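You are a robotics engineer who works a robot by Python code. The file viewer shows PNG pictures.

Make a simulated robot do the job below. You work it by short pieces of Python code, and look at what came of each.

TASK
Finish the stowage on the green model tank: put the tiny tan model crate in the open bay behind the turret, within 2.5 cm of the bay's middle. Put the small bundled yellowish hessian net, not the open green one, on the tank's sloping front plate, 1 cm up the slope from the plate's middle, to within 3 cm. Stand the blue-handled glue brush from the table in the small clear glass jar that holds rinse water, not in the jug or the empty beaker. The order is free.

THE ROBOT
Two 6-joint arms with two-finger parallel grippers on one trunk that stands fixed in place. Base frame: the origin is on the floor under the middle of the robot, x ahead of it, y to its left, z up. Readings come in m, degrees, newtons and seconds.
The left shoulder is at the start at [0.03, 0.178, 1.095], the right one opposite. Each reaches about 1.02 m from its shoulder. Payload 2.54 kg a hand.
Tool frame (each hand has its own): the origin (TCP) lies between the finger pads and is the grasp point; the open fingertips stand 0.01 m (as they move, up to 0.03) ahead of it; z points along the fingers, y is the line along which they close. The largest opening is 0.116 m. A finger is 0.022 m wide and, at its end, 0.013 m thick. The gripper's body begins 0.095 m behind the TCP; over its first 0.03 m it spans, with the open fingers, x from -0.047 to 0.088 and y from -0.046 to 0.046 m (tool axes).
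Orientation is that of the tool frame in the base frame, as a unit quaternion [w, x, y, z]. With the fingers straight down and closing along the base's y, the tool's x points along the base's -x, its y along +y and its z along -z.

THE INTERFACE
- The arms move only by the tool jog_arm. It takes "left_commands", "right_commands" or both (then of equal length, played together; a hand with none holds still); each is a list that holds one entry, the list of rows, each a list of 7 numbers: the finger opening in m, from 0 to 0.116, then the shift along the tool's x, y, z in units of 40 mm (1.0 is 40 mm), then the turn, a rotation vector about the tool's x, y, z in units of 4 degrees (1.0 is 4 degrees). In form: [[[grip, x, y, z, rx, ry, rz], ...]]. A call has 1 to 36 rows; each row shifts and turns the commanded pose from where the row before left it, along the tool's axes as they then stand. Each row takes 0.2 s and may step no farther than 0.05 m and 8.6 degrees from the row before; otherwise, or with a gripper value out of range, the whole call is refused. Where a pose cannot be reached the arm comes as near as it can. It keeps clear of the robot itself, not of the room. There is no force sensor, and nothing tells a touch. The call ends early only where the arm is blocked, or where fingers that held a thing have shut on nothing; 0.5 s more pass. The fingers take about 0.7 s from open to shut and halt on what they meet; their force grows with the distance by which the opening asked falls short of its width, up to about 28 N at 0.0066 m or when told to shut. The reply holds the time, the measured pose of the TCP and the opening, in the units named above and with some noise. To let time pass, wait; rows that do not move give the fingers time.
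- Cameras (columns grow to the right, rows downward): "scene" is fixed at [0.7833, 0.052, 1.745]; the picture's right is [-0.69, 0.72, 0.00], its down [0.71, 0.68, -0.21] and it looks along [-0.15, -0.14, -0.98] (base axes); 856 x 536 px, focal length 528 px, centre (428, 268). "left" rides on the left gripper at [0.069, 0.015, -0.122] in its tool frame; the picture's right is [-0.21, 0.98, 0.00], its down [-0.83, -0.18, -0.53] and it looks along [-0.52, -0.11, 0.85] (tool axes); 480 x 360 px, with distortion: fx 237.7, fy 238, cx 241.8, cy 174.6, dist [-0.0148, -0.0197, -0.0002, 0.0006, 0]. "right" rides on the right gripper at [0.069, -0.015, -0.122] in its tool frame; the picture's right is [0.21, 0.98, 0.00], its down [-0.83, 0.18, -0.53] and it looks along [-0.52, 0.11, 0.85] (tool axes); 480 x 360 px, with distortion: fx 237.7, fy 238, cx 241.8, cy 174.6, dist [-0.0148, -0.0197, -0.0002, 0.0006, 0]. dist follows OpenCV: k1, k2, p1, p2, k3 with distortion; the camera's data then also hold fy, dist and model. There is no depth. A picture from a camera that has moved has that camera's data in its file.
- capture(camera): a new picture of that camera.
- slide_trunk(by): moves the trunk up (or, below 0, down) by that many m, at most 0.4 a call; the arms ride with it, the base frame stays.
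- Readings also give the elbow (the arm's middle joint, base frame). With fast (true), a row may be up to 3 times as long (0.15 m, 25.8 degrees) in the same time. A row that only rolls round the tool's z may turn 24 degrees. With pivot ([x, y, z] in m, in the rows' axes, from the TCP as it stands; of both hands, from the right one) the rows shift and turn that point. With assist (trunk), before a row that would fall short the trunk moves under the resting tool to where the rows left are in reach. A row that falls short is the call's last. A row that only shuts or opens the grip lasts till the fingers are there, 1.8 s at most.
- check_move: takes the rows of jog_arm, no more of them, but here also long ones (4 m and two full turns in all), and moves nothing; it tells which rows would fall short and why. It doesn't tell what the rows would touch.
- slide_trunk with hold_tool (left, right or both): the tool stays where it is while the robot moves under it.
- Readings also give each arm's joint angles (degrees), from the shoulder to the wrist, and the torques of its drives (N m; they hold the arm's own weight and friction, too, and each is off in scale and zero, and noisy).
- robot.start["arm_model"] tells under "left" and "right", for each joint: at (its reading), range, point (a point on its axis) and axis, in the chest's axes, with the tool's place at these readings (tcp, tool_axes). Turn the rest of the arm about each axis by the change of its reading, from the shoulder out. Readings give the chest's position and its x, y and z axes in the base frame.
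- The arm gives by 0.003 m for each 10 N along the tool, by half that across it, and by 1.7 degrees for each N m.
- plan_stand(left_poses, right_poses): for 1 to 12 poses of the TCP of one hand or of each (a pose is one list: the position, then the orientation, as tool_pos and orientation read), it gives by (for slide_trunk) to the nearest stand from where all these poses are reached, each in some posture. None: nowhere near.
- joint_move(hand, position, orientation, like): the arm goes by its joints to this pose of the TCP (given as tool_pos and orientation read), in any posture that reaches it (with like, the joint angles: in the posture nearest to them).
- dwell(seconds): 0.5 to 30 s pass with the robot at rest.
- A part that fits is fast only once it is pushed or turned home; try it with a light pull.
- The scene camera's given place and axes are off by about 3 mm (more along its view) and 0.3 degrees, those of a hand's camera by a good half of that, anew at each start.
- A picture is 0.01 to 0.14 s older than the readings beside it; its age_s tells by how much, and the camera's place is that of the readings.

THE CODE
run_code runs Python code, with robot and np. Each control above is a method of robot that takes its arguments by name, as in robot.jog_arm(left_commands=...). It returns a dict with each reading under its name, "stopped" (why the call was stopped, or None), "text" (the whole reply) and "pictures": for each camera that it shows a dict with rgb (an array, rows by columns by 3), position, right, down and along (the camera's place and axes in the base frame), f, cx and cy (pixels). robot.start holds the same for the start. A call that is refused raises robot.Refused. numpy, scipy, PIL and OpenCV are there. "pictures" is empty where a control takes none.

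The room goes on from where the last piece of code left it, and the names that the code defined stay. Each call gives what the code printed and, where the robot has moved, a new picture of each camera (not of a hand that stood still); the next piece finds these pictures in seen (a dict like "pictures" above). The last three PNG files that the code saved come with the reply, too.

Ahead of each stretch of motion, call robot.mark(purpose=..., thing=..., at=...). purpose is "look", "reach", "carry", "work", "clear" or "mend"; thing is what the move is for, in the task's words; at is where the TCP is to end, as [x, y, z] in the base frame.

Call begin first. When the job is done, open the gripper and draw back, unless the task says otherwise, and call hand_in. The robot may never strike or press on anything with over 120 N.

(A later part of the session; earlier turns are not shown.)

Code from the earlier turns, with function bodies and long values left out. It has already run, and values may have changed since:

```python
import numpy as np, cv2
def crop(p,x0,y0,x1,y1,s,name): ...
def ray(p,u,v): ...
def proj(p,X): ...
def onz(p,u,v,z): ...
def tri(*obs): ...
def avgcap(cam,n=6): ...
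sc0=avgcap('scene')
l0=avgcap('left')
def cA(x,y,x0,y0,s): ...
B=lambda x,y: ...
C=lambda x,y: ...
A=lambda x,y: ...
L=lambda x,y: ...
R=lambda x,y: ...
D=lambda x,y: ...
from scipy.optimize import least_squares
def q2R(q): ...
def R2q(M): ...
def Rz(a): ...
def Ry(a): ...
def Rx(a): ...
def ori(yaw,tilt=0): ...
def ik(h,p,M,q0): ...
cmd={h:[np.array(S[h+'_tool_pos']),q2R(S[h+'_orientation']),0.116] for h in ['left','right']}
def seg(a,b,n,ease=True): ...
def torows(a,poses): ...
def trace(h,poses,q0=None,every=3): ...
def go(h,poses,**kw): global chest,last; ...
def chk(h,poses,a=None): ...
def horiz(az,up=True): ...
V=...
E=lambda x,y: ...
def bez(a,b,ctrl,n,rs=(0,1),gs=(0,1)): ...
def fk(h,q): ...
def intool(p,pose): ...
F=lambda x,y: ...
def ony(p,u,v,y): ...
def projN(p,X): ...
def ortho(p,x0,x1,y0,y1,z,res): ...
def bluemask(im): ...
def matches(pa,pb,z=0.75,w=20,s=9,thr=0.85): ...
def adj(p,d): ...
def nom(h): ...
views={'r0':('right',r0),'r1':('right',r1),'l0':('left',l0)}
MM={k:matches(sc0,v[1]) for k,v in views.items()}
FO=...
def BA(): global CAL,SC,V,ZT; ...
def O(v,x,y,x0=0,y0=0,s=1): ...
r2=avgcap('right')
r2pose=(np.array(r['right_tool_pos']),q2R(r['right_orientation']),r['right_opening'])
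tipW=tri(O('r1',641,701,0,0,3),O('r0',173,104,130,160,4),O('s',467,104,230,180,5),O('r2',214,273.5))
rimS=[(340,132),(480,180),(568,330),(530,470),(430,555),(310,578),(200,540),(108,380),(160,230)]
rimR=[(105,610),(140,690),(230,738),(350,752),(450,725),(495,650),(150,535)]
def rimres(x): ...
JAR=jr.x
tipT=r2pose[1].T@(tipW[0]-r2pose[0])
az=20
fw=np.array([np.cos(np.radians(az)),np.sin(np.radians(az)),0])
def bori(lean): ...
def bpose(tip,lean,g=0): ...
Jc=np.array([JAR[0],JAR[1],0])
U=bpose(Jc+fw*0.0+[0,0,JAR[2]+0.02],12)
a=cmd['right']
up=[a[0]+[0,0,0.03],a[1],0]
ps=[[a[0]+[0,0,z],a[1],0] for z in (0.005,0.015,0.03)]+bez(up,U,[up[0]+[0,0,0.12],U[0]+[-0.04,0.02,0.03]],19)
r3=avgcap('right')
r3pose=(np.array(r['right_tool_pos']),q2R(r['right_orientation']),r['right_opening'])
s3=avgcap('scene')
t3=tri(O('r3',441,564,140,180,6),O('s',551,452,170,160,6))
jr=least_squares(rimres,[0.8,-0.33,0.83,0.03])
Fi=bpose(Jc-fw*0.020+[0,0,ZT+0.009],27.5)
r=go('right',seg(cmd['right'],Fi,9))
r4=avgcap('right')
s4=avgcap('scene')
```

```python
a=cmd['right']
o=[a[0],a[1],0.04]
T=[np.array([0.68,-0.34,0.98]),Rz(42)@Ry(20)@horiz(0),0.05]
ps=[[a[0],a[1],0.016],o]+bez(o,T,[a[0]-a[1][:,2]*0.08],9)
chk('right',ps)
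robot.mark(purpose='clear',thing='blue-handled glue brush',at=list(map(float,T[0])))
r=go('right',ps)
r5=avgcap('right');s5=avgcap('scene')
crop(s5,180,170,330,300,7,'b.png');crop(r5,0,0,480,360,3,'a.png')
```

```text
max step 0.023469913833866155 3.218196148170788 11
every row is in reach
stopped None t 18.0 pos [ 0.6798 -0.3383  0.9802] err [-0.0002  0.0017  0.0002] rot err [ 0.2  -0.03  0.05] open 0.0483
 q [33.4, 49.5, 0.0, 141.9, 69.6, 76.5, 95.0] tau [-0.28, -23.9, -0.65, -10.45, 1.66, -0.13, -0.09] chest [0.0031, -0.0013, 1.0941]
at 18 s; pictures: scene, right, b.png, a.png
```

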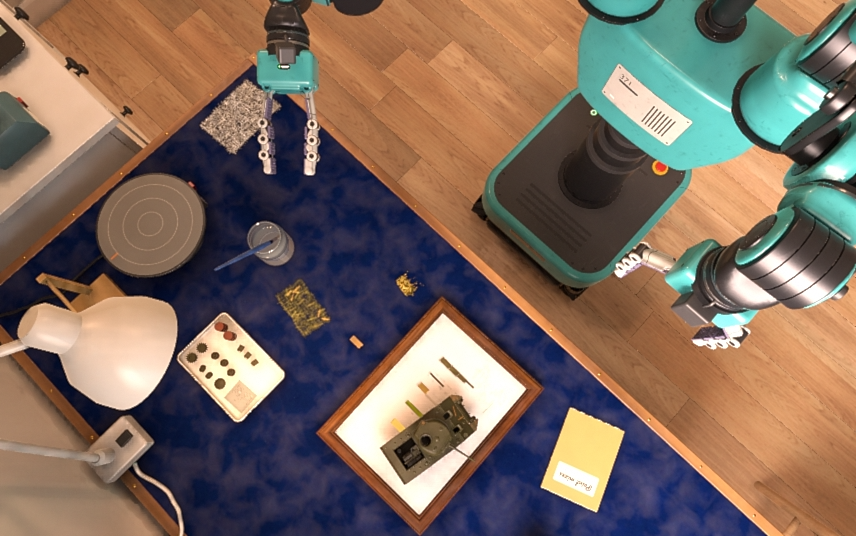

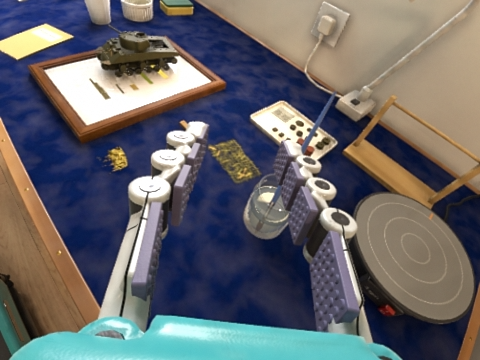

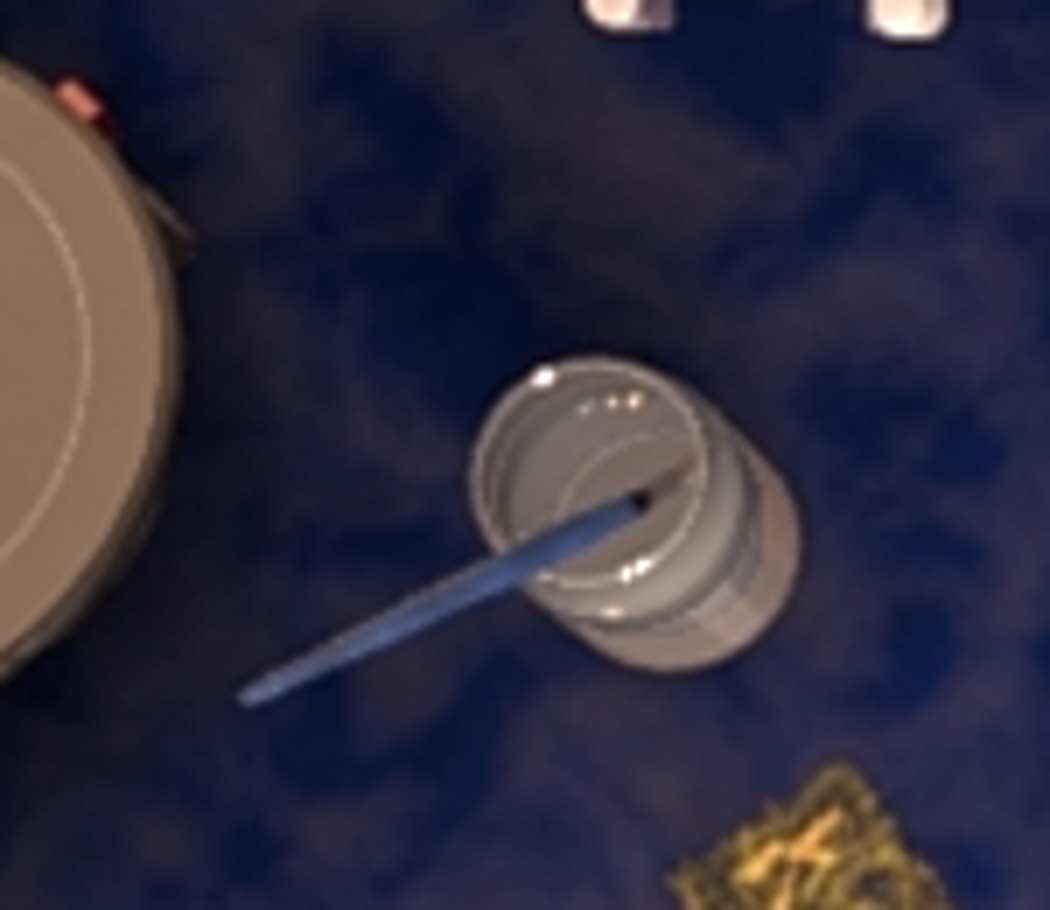

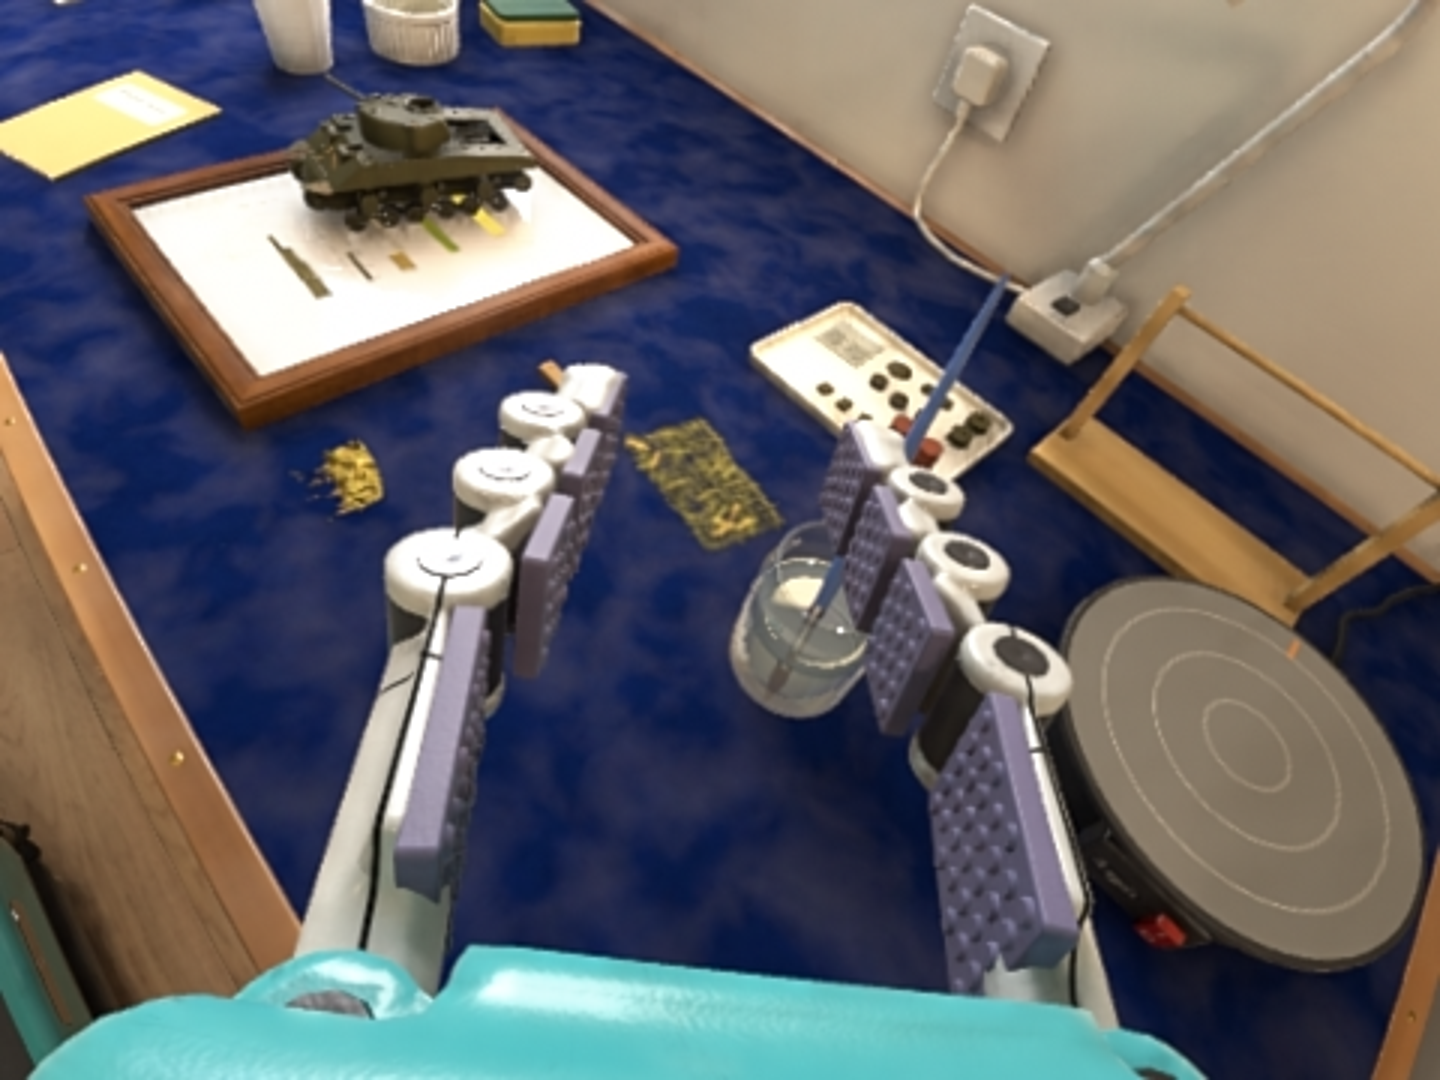

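```python
for k,p in [('r4',r4),('r5',r5)]: views[k]=('right',p);MM[k]=matches(sc0,p);print(len(MM[k]))
BA()
c3=(0,80,8);cs=(342,328,24)
print('crate top corners')
for a_,b_ in [((280,165),(580,1100)),((165,275),(625,1060)),((405,508),(522,1001)),((525,405),(476,1040))]:
    print(tri(O('s',*a_,*cs),O('r3',*b_,*c3)))
print('bay rear R',tri(O('s',262,494,375,415,14),O('r3',180,268,*c3),O('l0',613,642,110,130,5)))
print('bay rear L',tri(O('s',445,773,375,415,14),O('r3',100,198,*c3),O('l0',692,642,110,130,5)))
crop(r5,90,18,185,85,14,'a.png');crop(l0,100,140,180,230,10,'b.png');crop(l0,320,105,400,195,10,'c.png')
```

```text
137
179
cost 147.8438766469955 2515 table 0.7508756786453241 0.0007880912283610878 w 0.010725650040152275 tips {'n': np.float64(0.027483413917691712), 'o': np.float64(0.006479115540875389)} [0.0011 0.0008]
{'scene': array([-0.0001, -0.0011, -0.0041,  0.0011,  0.0081,  0.0005]), 'right': array([-0.0007, -0.0002,  0.0014,  0.0003, -0.0011,  0.0006]), 'left': array([-0.0002, -0.0014,  0.0025,  0.0003, -0.0007, -0.001 ])}
{'r0': array([ 0.0005,  0.0005,  0.0005, -0.0008,  0.001 ,  0.0003]), 'r1': array([ 0.0001,  0.    , -0.0003, -0.    , -0.0005, -0.0002]), 'l0': array([-0.    , -0.0003,  0.0002,  0.0001, -0.0002, -0.0003]), 'r2': array([-0.0005, -0.0003,  0.0009, -0.0002, -0.0002, -0.001 ]), 'r3': array([-0.    , -0.0003, -0.0001, -0.0008, -0.    ,  0.0002]), 'r4': array([ 0.0004, -0.0002, -0.0008,  0.0022,  0.    , -0.    ]), 'r5': array([ 0.0001,  0.0003,  0.0001, -0.0003,  0.0001,  0.0008])}
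[ 0.7  0.1 -0.3 -0.2 -0.6  0.3 -0.1 -0.2 -0.3 -0.1  0.2  0.5 -0.3 -0.5]
crate top corners
(array([ 0.8128, -0.1028,  0.7586]), [0.0006, 0.0006])
(array([ 0.8239, -0.1028,  0.7588]), [0.0005, 0.0005])
(array([ 0.824 , -0.0769,  0.7578]), [0.0001, 0.0001])
(array([ 0.8131, -0.0763,  0.7567]), [0.001, 0.001])
bay rear R (array([0.9013, 0.0927, 0.8085]), [0.0003, 0.0006, 0.0004])
bay rear L (array([0.9092, 0.1309, 0.8081]), [0.0005, 0.0004, 0.0002])
at 18 s; pictures: a.png, b.png, c.png
```

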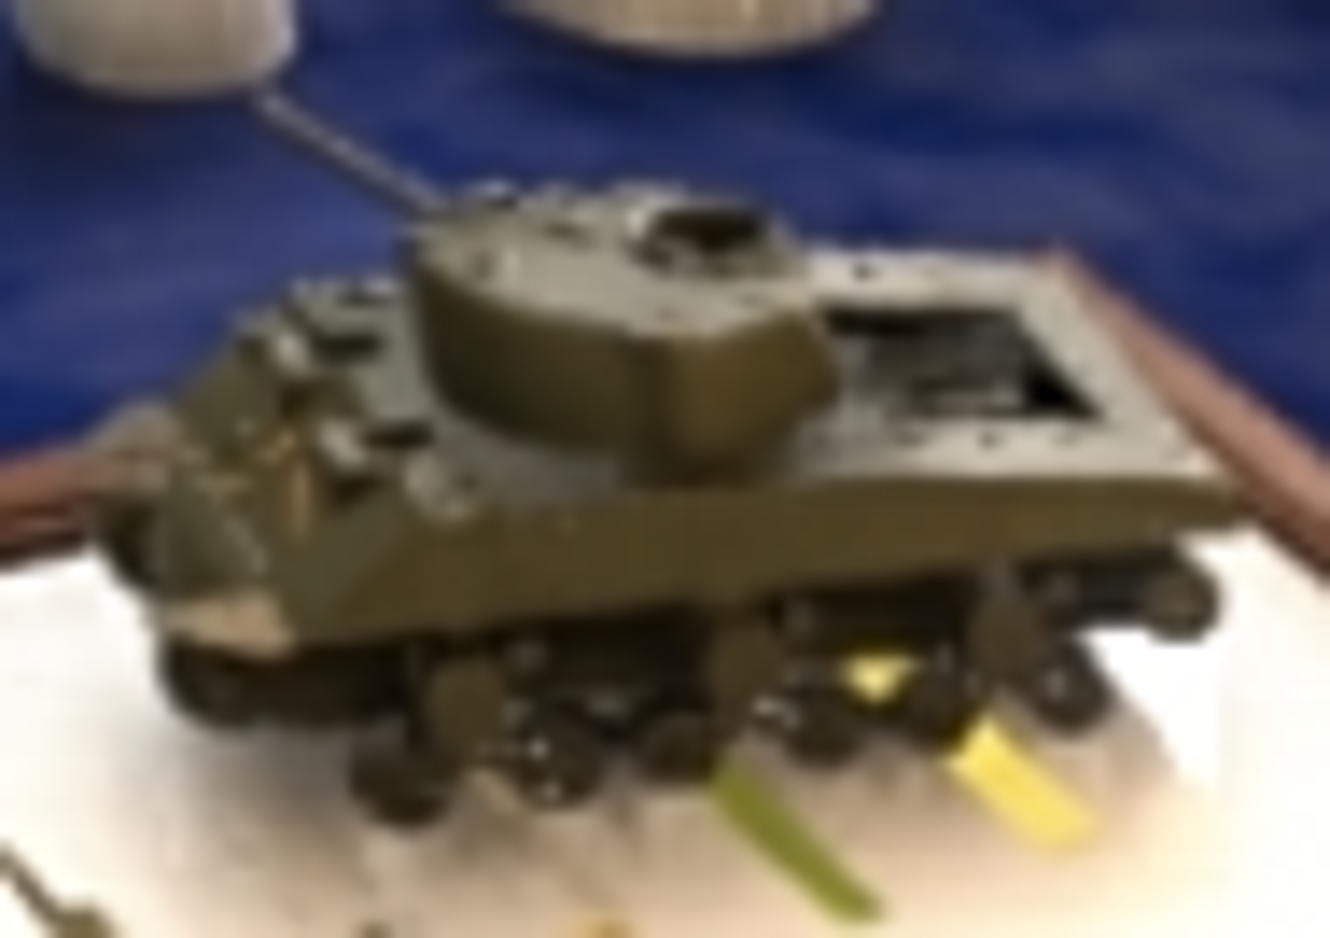

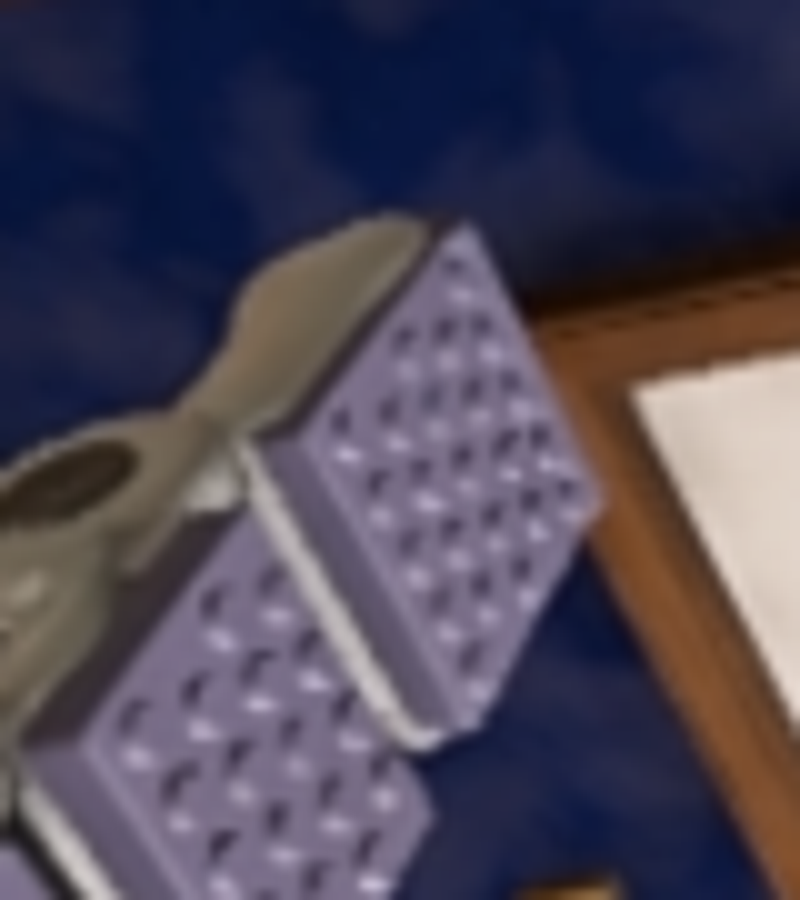

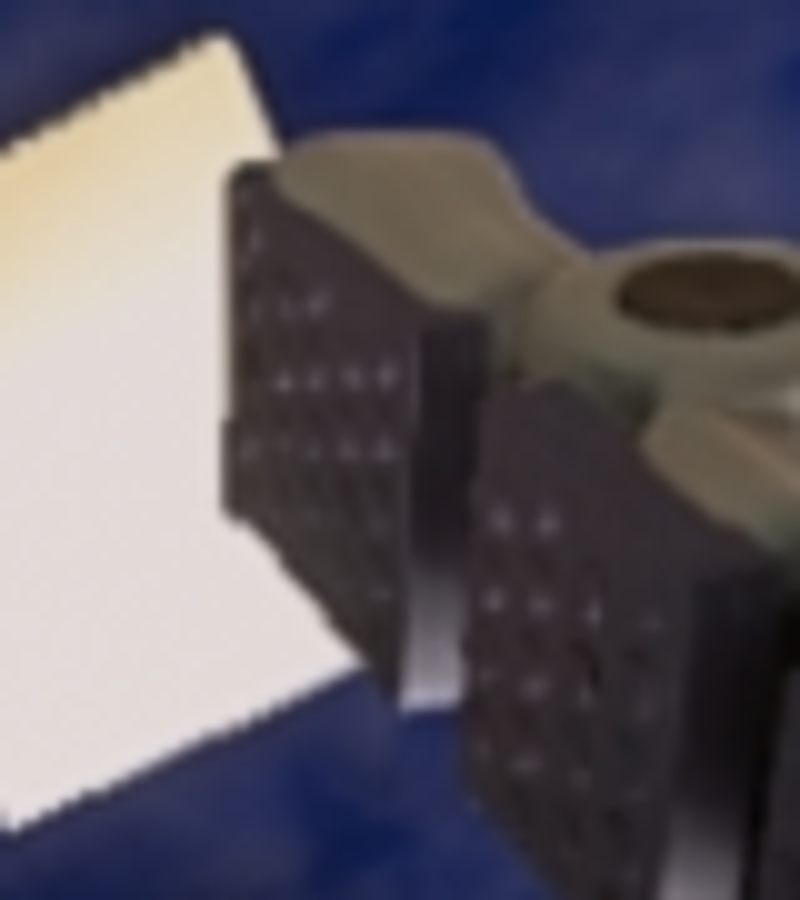

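```python
FO+=[('left','o',0.116,1,-1)+cA(467,222,100,140,10),('left','o',0.116,-1,-1)+cA(603,503,100,140,10),('left','o',0.116,1,1)+cA(232,168,320,105,10),('left','o',0.116,-1,1)+cA(225,512,320,105,10)]
BA()
TH=27
corner=np.array([0.0107,0,0.0275])
def cpose(c,yaw,th,g): M=ori(yaw,th);return [np.array(c)-M@corner,M,g]
Gc=cpose([0.8165,-0.0897,ZT+0.0008],0,TH,0.042)
Pb=cpose([0.889,0.115,0.813],-11,TH,0.02)
pre=[Gc[0]+[-0.012,0,0.045],Gc[1],0.042]
ps=bez(cmd['left'],pre,[pre[0]+[-0.04,0.02,0.13]],16)
chk('left',ps+seg(pre,Gc,3)+bez(Gc,Pb,[Gc[0]+[0,0,0.12],Pb[0]+[0,0,0.09]],12))
trace('left',ps+seg(pre,Gc,3)+bez(Gc,Pb,[Gc[0]+[0,0,0.12],Pb[0]+[0,0,0.09]],12))
txt=robot.check_move(left_commands=[torows(cmd['left'],ps+seg(pre,Gc,3))])['text']
assert 'every row' in txt
robot.mark(purpose='reach',thing='tiny tan model crate',at=list(map(float,Gc[0])))
r=go('left',ps)
l1=avgcap('left');l1pose=(np.array(r['left_tool_pos']),q2R(r['left_orientation']),r['left_opening'])
crop(l1,180,70,310,190,9,'a.png')
```

```text
cost 156.7191552245709 2523 table 0.7512014461911164 0.0007244284328066992 w 0.01074879479185804 tips {'n': np.float64(0.027479642155183382), 'o': np.float64(0.006768656252039783)} [0.001  0.0007]
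{'scene': array([-0.0007, -0.0009, -0.0026,  0.0012,  0.0082,  0.0013]), 'right': array([-0.0006, -0.0003,  0.0017,  0.0003, -0.0012,  0.0013]), 'left': array([-0.0006,  0.0009,  0.0039,  0.    , -0.0012, -0.0002])}
{'r0': array([ 0.0005,  0.001 ,  0.0009, -0.0008,  0.0006,  0.0003]), 'r1': array([ 0.0003,  0.0003, -0.0004, -0.0001, -0.0008, -0.0001]), 'l0': array([-0.0001, -0.0015, -0.0002,  0.0008, -0.0002, -0.0003]), 'r2': array([-0.0002,  0.    ,  0.0007, -0.0003, -0.0004, -0.001 ]), 'r3': array([ 0.    , -0.0002, -0.0001, -0.001 ,  0.0003,  0.0002]), 'r4': array([ 0.0004, -0.0001, -0.0009,  0.002 ,  0.0002,  0.    ]), 'r5': array([ 0.0001,  0.0003,  0.0003, -0.0004,  0.0006,  0.0008])}
[ 0.6  0.1 -0.3 -0.3 -0.6  0.4 -0.2 -0.4 -0.4 -0.2  0.2  0.2 -0.3 -0.7
 -0.1 -0.1  0.3  0.  -0.4  0.9  0.3  0.3]
max step 0.044890064502684124 2.111707689244255 31
every row is in reach
0 [0.518 0.186 1.069] [  1.  14.   0. 113.   0.  89.  -1.] 0.0
3 [0.596 0.105 1.028] [ -8.  26.   0. 116.  -1.  85.   8.] 0.0
6 [0.681 0.019 0.974] [-15.  41.   0. 117.  -3.  79.  15.] 0.0
9 [ 0.747 -0.045  0.915] [-19.  55.   0. 117.  -6.  73.  20.] 0.0
12 [ 0.786 -0.079  0.863] [-21.  65.   0. 119.  -9.  69.  23.] 0.0
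15 [ 0.802 -0.09   0.826] [-22.  70.  -0. 122. -11.  65.  24.] 0.0
18 [ 0.814 -0.09   0.781] [-22.  78.   0. 122. -11.  65.  24.] 0.0
21 [ 0.821 -0.068  0.843] [-19.  70.  -0. 118.  -9.  64.  19.] 0.0
24 [0.85  0.013 0.891] [-12.  67.   0. 113.  -3.  63.   8.] 0.0
27 [0.878 0.094 0.882] [ -5.  71.  -0. 110.   2.  63.  -4.] 0.0
30 [0.886 0.116 0.842] [ -3.  76.   0. 112.   4.  63.  -9.] 0.0
stopped None t 22.1 pos [ 0.7994 -0.0907  0.8251] err [-0.0021 -0.001  -0.0013] rot err [ 0.17 -0.07  0.28] open 0.0417
 q [-22.2, 69.2, 0.0, 122.0, -11.2, 64.9, 24.9] tau [0.44, -31.35, -0.01, -12.94, -0.23, -0.92, 0.01] chest [0.0036, -0.0022, 1.0937]
at 22 s; pictures: scene, left, a.png
```

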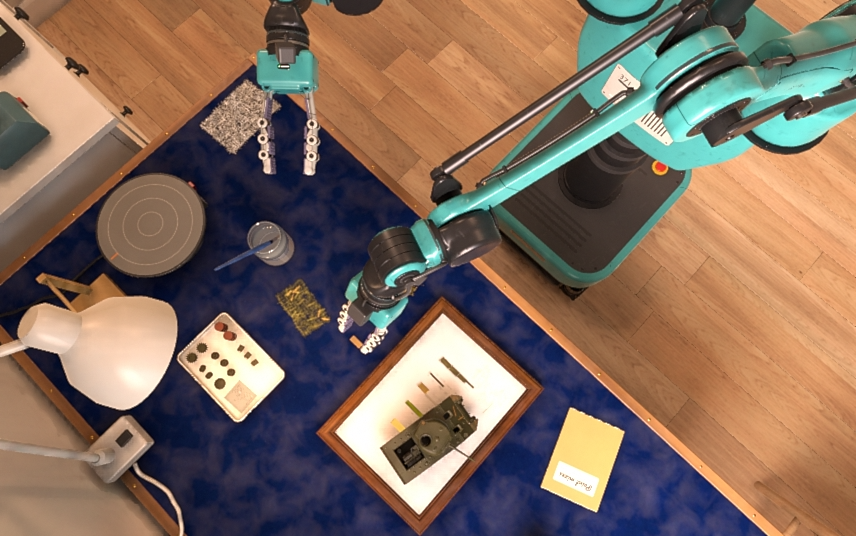

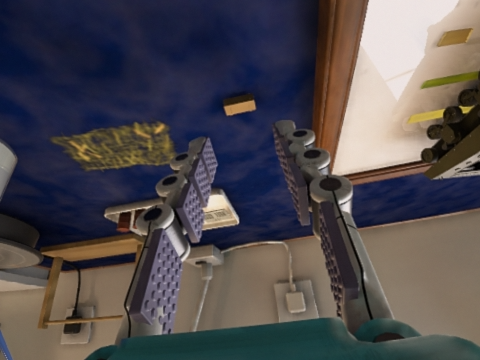

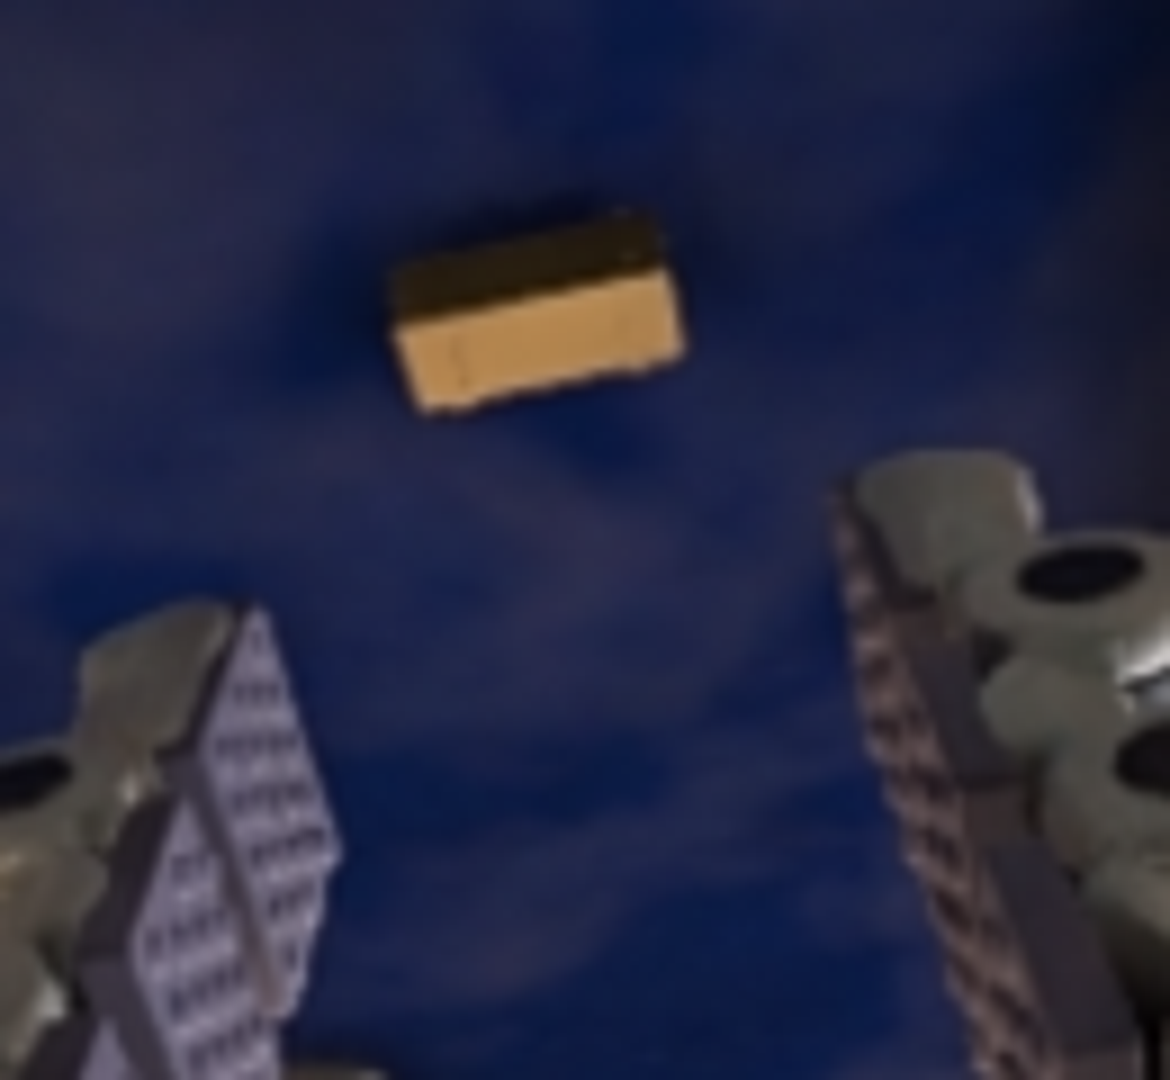

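```python
cl=(180,70,9)
FO+=[('left','m',0.0418,1,-1)+cA(258,603,*cl),('left','m',0.0418,-1,-1)+cA(342,855,*cl),('left','m',0.0418,1,1)+cA(828,480,*cl)]
views['l1']=('left',l1);MM['l1']=matches(sc0,l1);print(len(MM['l1']));BA()
cc=[]
for a_,b_,c_ in [((280,165),(580,1100),(392,325)),((165,275),(625,1060),(422,416)),((405,508),(522,1001),(688,357)),((525,405),(476,1040),(668,265))]:
    t=tri(O('s',*a_,*cs),O('r3',*b_,*c3),O('l1',*c_,*cl));cc.append(t[0]);print(t)
print(np.mean(cc,0),onz(*O('l1',388,268,*cl),ZT),onz(*O('l1',658,208,*cl),ZT))
def toolpose(k):
    h=views[k][0];n=adj(nom(h),CAL[h]);v=V[k]
    M=np.c_[v['right'],v['down'],v['along']]@np.c_[n['right'],n['down'],n['along']].T
    return v['position']-M@n['position'],M
tp=toolpose('l1');print(tp[0],tp[0]-cmd['left'][0],tp[0]+tp[1]@corner)
```

```text
80
cost 212.35424282271293 2695 table 0.7516311022255159 0.0006831346045704468 w 0.01081177210858588 tips {'m': np.float64(0.02682122066126883), 'n': np.float64(0.027699412209762374), 'o': np.float64(0.007001948031867449)} [0.0011 0.001  0.0007]
{'scene': array([-0.0007, -0.0009, -0.003 ,  0.001 ,  0.0082,  0.0015]), 'right': array([-0.0006, -0.0004,  0.0016,  0.0003, -0.0012,  0.0015]), 'left': array([-0.0007,  0.0007,  0.004 , -0.0001, -0.0003, -0.0007])}
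{'r0': array([ 0.0006,  0.0015,  0.0009, -0.001 ,  0.0006,  0.0002]), 'r1': array([ 0.0005,  0.0005, -0.0007, -0.0002, -0.0007, -0.0001]), 'l0': array([ 0.0002, -0.0011, -0.0005,  0.0007, -0.001 ,  0.0002]), 'r2': array([-0.0001,  0.0002,  0.0005, -0.0003, -0.0004, -0.001 ]), 'r3': array([-0.    , -0.0005, -0.0001, -0.0009,  0.0004,  0.0004]), 'r4': array([ 0.0004, -0.0004, -0.001 ,  0.0021,  0.0003,  0.0001]), 'r5': array([ 0.0002,  0.    ,  0.0003, -0.0003,  0.0006,  0.0008]), 'l1': array([-0.0013, -0.002 , -0.0001,  0.0009,  0.0005, -0.0009])}
[ 0.6  0.  -0.4 -0.3 -0.7  0.5 -0.  -0.4 -0.2 -0.1 -0.1  0.  -0.6 -0.7
 -0.1 -0.   0.4  0.3 -0.5  1.1  0.2  0.7  0.7 -0.2 -0.  -0.2  0.3  0.6]
(array([ 0.8132, -0.1027,  0.759 ]), [0.0007, 0.0007, 0.0005])
(array([ 0.8242, -0.1028,  0.7591]), [0.0007, 0.0004, 0.0005])
(array([ 0.8243, -0.0775,  0.7588]), [0.0003, 0.0002, 0.0003])
(array([ 0.8134, -0.0773,  0.7584]), [0.0014, 0.0007, 0.0008])
[ 0.8188 -0.0901  0.7588] [ 0.8134 -0.1022  0.7516] [ 0.8134 -0.078   0.7516]
[ 0.7993 -0.0905  0.8257] [-0.0022 -0.0008 -0.0006] [ 0.8024 -0.0904  0.7964]
at 22 s; pictures: none, as the robot has not moved
```

```python
offL=np.array([-0.0022,-0.0008,-0.0006])
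Gc=cpose(np.array([0.8165,-0.0901,ZT+0.001])-offL,0,TH,0.042)
ps=bez(cmd['left'],Gc,[Gc[0]+[-0.002,0,0.02]],6)+[Gc,[Gc[0],Gc[1],0.0205]]
r=go('left',ps)
l2=avgcap('left');l2pose=(np.array(r['left_tool_pos']),q2R(r['left_orientation']),r['left_opening'])
crop(l2,190,100,300,190,10,'a.png')
```

```text
stopped None t 24.2 pos [ 0.8153 -0.0899  0.7846] err [-0.0004 -0.0006  0.002 ] rot err [ 0.11 -0.07  0.03] open 0.024
 q [-21.8, 76.5, 0.0, 121.7, -11.0, 64.9, 24.4] tau [-0.48, -31.1, 0.1, -12.43, -0.31, -0.81, 0.06] chest [0.0036, -0.0022, 1.0938]
at 24 s; pictures: scene, left, a.png
```

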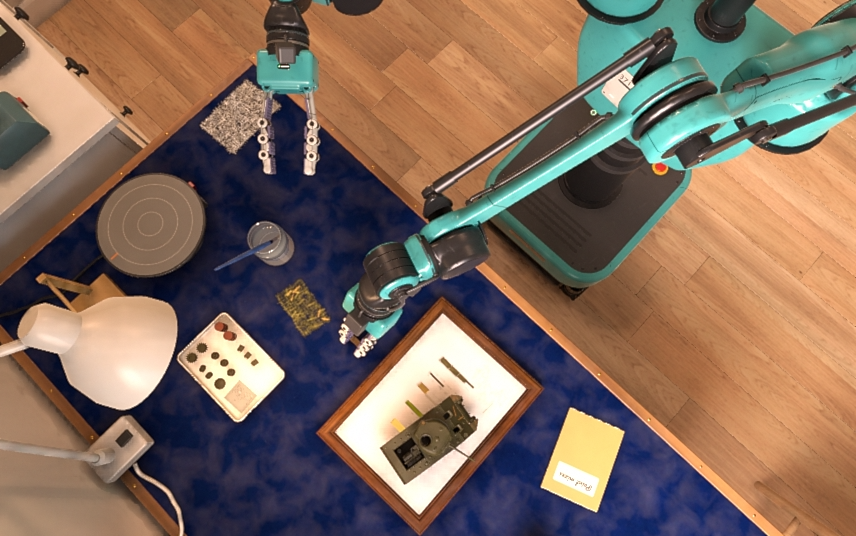

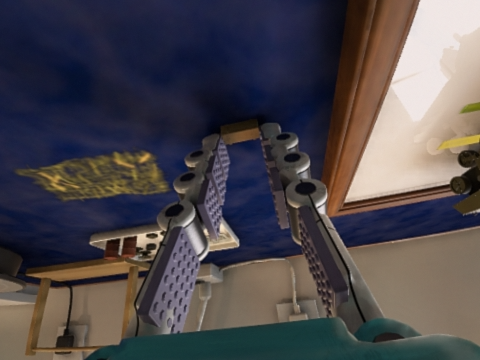

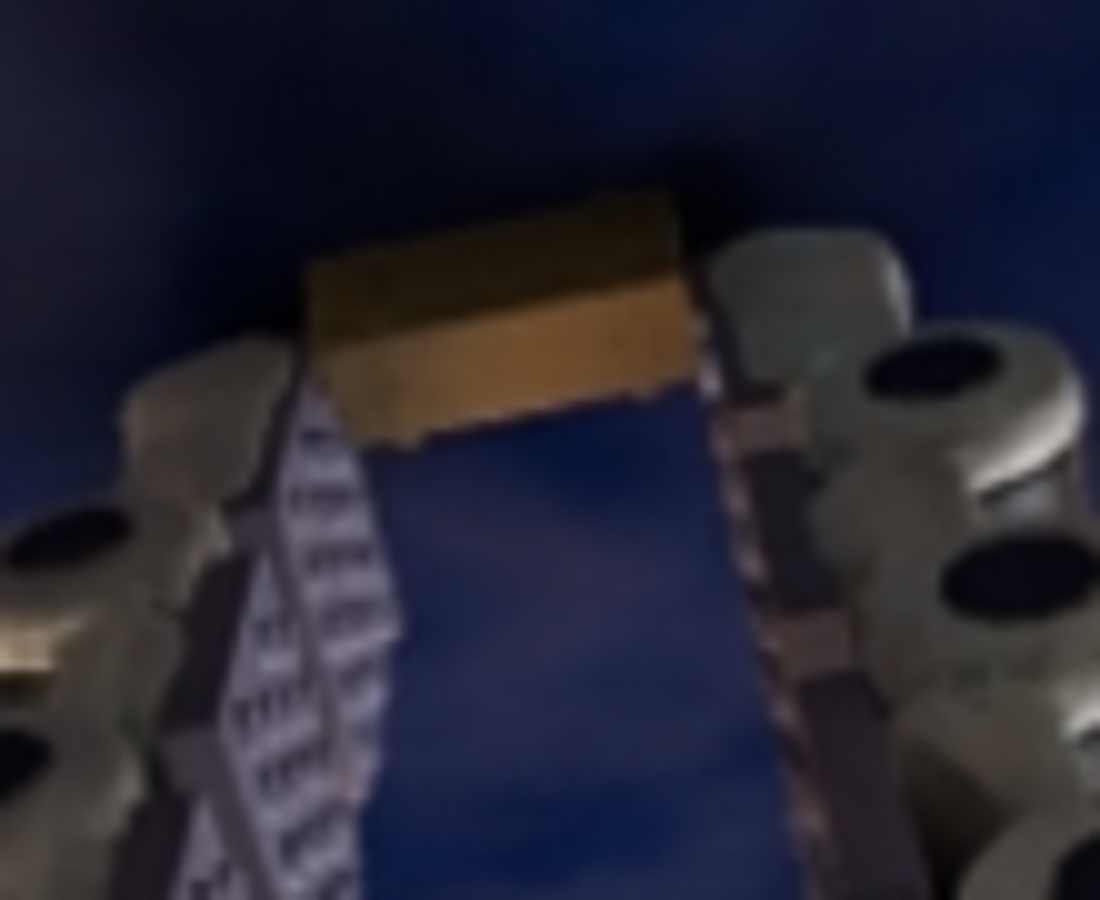

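```python
views['l2']=('left',l2);MM['l2']=matches(sc0,l2);print(len(MM['l2']));BA()
tp=toolpose('l2');print(tp[0],tp[0]-cmd['left'][0],'corner',tp[0]+tp[1]@corner)
c2=(190,100,10)
print(onz(*O('l2',305,265,*c2),ZT),onz(*O('l2',672,187,*c2),ZT),onz(*O('l2',310,355,*c2),0.7588),onz(*O('l2',685,268,*c2),0.7588),onz(*O('l2',365,450,*c2),0.7588))
c5=(90,18,14);cb=(375,415,14);cf=(420,385,14);clf=(212,198,14)
print('bay rear R',tri(O('s',262,494,*cb),O('r3',180,268,*c3),O('r5',1103,415,*c5)))
print('bay rear L',tri(O('s',445,773,*cb),O('r3',100,198,*c3),O('r5',1015,308,*c5)))
print('bay front',onz(*O('s',697,592,*cb),0.812),onz(*O('s',510,318,*cb),0.812))
print('deck bolts',tri(O('s',283,387,*cb),O('r3',150,300,*c3),O('r5',1068,438,*c5)),tri(O('s',366,330,*cb),O('r3',85,315,*c3),O('r5',990,440,*c5)),tri(O('s',630,730,*cb),O('r5',863,270,*c5)))
print('cupola',tri(O('s',712,362,*cb),O('r5',708,228,*c5),O('l0',372,755,*clf)))
print('turret edge',[onz(*O('s',*p,*cb),0.825) for p in [(545,270),(610,420),(670,510),(800,570)]])
print('plate low R',tri(O('s',418,160,*cf),O('r5',295,640,*c5),O('l0',155,252,*clf)))
print('plate up R',tri(O('s',270,282,*cf),O('r5',435,522,*c5),O('l0',158,420,*clf)))
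print('plate low L',tri(O('s',765,645,*cf),O('r5',170,410,*c5),O('l0',613,245,*clf)))
print('plate up L',tri(O('s',625,765,*cf),O('r5',295,290,*c5),O('l0',617,422,*clf)))
print('hatch',tri(O('s',375,432,*cf),O('r5',398,436,*c5),O('l0',296,425,*clf)),tri(O('s',510,627,*cf),O('r5',350,342,*c5),O('l0',477,425,*clf)))
print('gun tip',tri(O('s',868,786,330,330,6),O('r5',258,97,*c5)))
```

```text
40
cost 240.04083302965458 2781 table 0.7515056065576713 0.0006581807891788353 w 0.010823259388894599 tips {'m': np.float64(0.026782732755232457), 'n': np.float64(0.02768652889307195), 'o': np.float64(0.006941999983856286)} [0.0011 0.001  0.0007]
{'scene': array([-0.0009, -0.0009, -0.0034,  0.0009,  0.0083,  0.0015]), 'right': array([-0.0006, -0.0004,  0.0016,  0.0003, -0.0012,  0.0015]), 'left': array([-0.0009,  0.0007,  0.0038, -0.0001,  0.0003, -0.001 ])}
{'r0': array([ 0.0006,  0.0015,  0.0009, -0.001 ,  0.0006,  0.0002]), 'r1': array([ 0.0006,  0.0004, -0.0007, -0.0002, -0.0007, -0.0002]), 'l0': array([ 0.0004, -0.0011, -0.0004,  0.0007, -0.0015,  0.0006]), 'r2': array([ 0.0001,  0.0002,  0.0005, -0.0003, -0.0004, -0.001 ]), 'r3': array([-0.    , -0.0005, -0.    , -0.0009,  0.0005,  0.0004]), 'r4': array([ 0.0004, -0.0005, -0.0009,  0.0021,  0.0003,  0.0002]), 'r5': array([ 0.0002, -0.    ,  0.0003, -0.0003,  0.0007,  0.0008]), 'l1': array([-0.0012, -0.002 ,  0.0003,  0.0009,  0.    , -0.0005]), 'l2': array([-0.0007, -0.0002, -0.001 ,  0.0001,  0.0009, -0.001 ])}
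[ 0.5  0.  -0.4 -0.3 -0.8  0.5 -0.1 -0.4 -0.3 -0.  -0.1  0.  -0.6 -0.7
  0.1 -0.1  0.5  0.2 -0.6  1.3  0.   0.8  0.8 -0.2  0.  -0.2  0.3  0.6]
[ 0.8148 -0.0903  0.7841] [-0.0009 -0.001   0.0016] corner [ 0.8178 -0.0902  0.7548]
[ 0.8141 -0.1023  0.7515] [ 0.8141 -0.0781  0.7515] [ 0.8145 -0.1025  0.7588] [ 0.8137 -0.0782  0.7588] [ 0.8249 -0.1015  0.7588]
bay rear R (array([0.9019, 0.092 , 0.8099]), [0.0004, 0.0006, 0.0003])
bay rear L (array([0.9098, 0.1304, 0.8088]), [0.0004, 0.0005, 0.0002])
bay front [0.8733 0.1379 0.812 ] [0.8661 0.0997 0.812 ]
deck bolts (array([0.8911, 0.0852, 0.8109]), [0.0003, 0.0008, 0.0008]) (array([0.8793, 0.088 , 0.8119]), [0.0002, 0.0006, 0.0006]) (array([0.8898, 0.143 , 0.8128]), [0.0004, 0.0004])
cupola (array([0.8513, 0.1191, 0.8352]), [0.0002, 0.0004, 0.0004])
turret edge [array([0.8581, 0.0983, 0.825 ]), array([0.8651, 0.1157, 0.825 ]), array([0.8676, 0.128 , 0.825 ]), array([0.8619, 0.1439, 0.825 ])]
plate low R (array([0.7716, 0.1012, 0.7976]), [0.0004, 0.0004, 0.0001])
plate up R (array([0.7941, 0.0972, 0.8121]), [0.0005, 0.0003, 0.0005])
plate low L (array([0.7852, 0.1721, 0.7968]), [0.0009, 0.0007, 0.001])
plate up L (array([0.8068, 0.1676, 0.8134]), [0.0007, 0.0006, 0.0012])
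hatch (array([0.7987, 0.1185, 0.8136]), [0.0001, 0.0007, 0.0007]) (array([0.8045, 0.1462, 0.814 ]), [0.0004, 0.001, 0.0007])
gun tip (array([0.8192, 0.2007, 0.8263]), [0.0001, 0.0001])
at 24 s; pictures: none, as the robot has not moved
```

```python
g=0.0205
Hb=cpose([0.889,0.1158,0.840],-11,TH,g)
a=cmd['left'];up=[a[0]+[0,0,0.015],a[1],g]
ps=[[a[0]+[0,0,z],a[1],g] for z in (0.005,0.015)]+bez(up,Hb,[up[0]+[0.01,0,0.09],Hb[0]+[0,-0.05,0.05]],13)
chk('left',ps)
for p,M,_ in ps[::2]: print((p+M@corner).round(3))
robot.mark(purpose='carry',thing='tiny tan model crate',at=list(map(float,Hb[0]-[0,0,0.027])))
r=go('left',ps)
l3=avgcap('left');r6=avgcap('right');s6=avgcap('scene')
crop(l3,160,20,320,180,7,'a.png');crop(r6,90,0,200,85,12,'b.png');crop(s6,370,410,450,490,12,'c.png')
```

```text
max step 0.028602142157819487 1.0564406008193006 15
every row is in reach
[ 0.819 -0.089  0.758]
[ 0.82  -0.088  0.781]
[ 0.829 -0.075  0.812]
[ 0.844 -0.042  0.841]
[0.862 0.008 0.86 ]
[0.878 0.058 0.863]
[0.887 0.096 0.853]
[0.889 0.116 0.84 ]
stopped stopped in row 9 (left hand): the held thing left the tool; the commanded pose is now the measured one t 26.8 pos [ 0.8536 -0.005   0.887 ] err [-0.0325 -0.1214  0.0176] rot err [ 0.13 -0.11  5.49] open 0.0209
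 q [-13.6, 67.2, 0.0, 112.0, -4.3, 63.0, 9.1] tau [0.05, -31.39, 0.08, -13.59, 0.0, -0.9, 0.12] chest [0.0037, -0.0018, 1.0937]
at 27 s; pictures: scene, left, a.png, b.png, c.png
```

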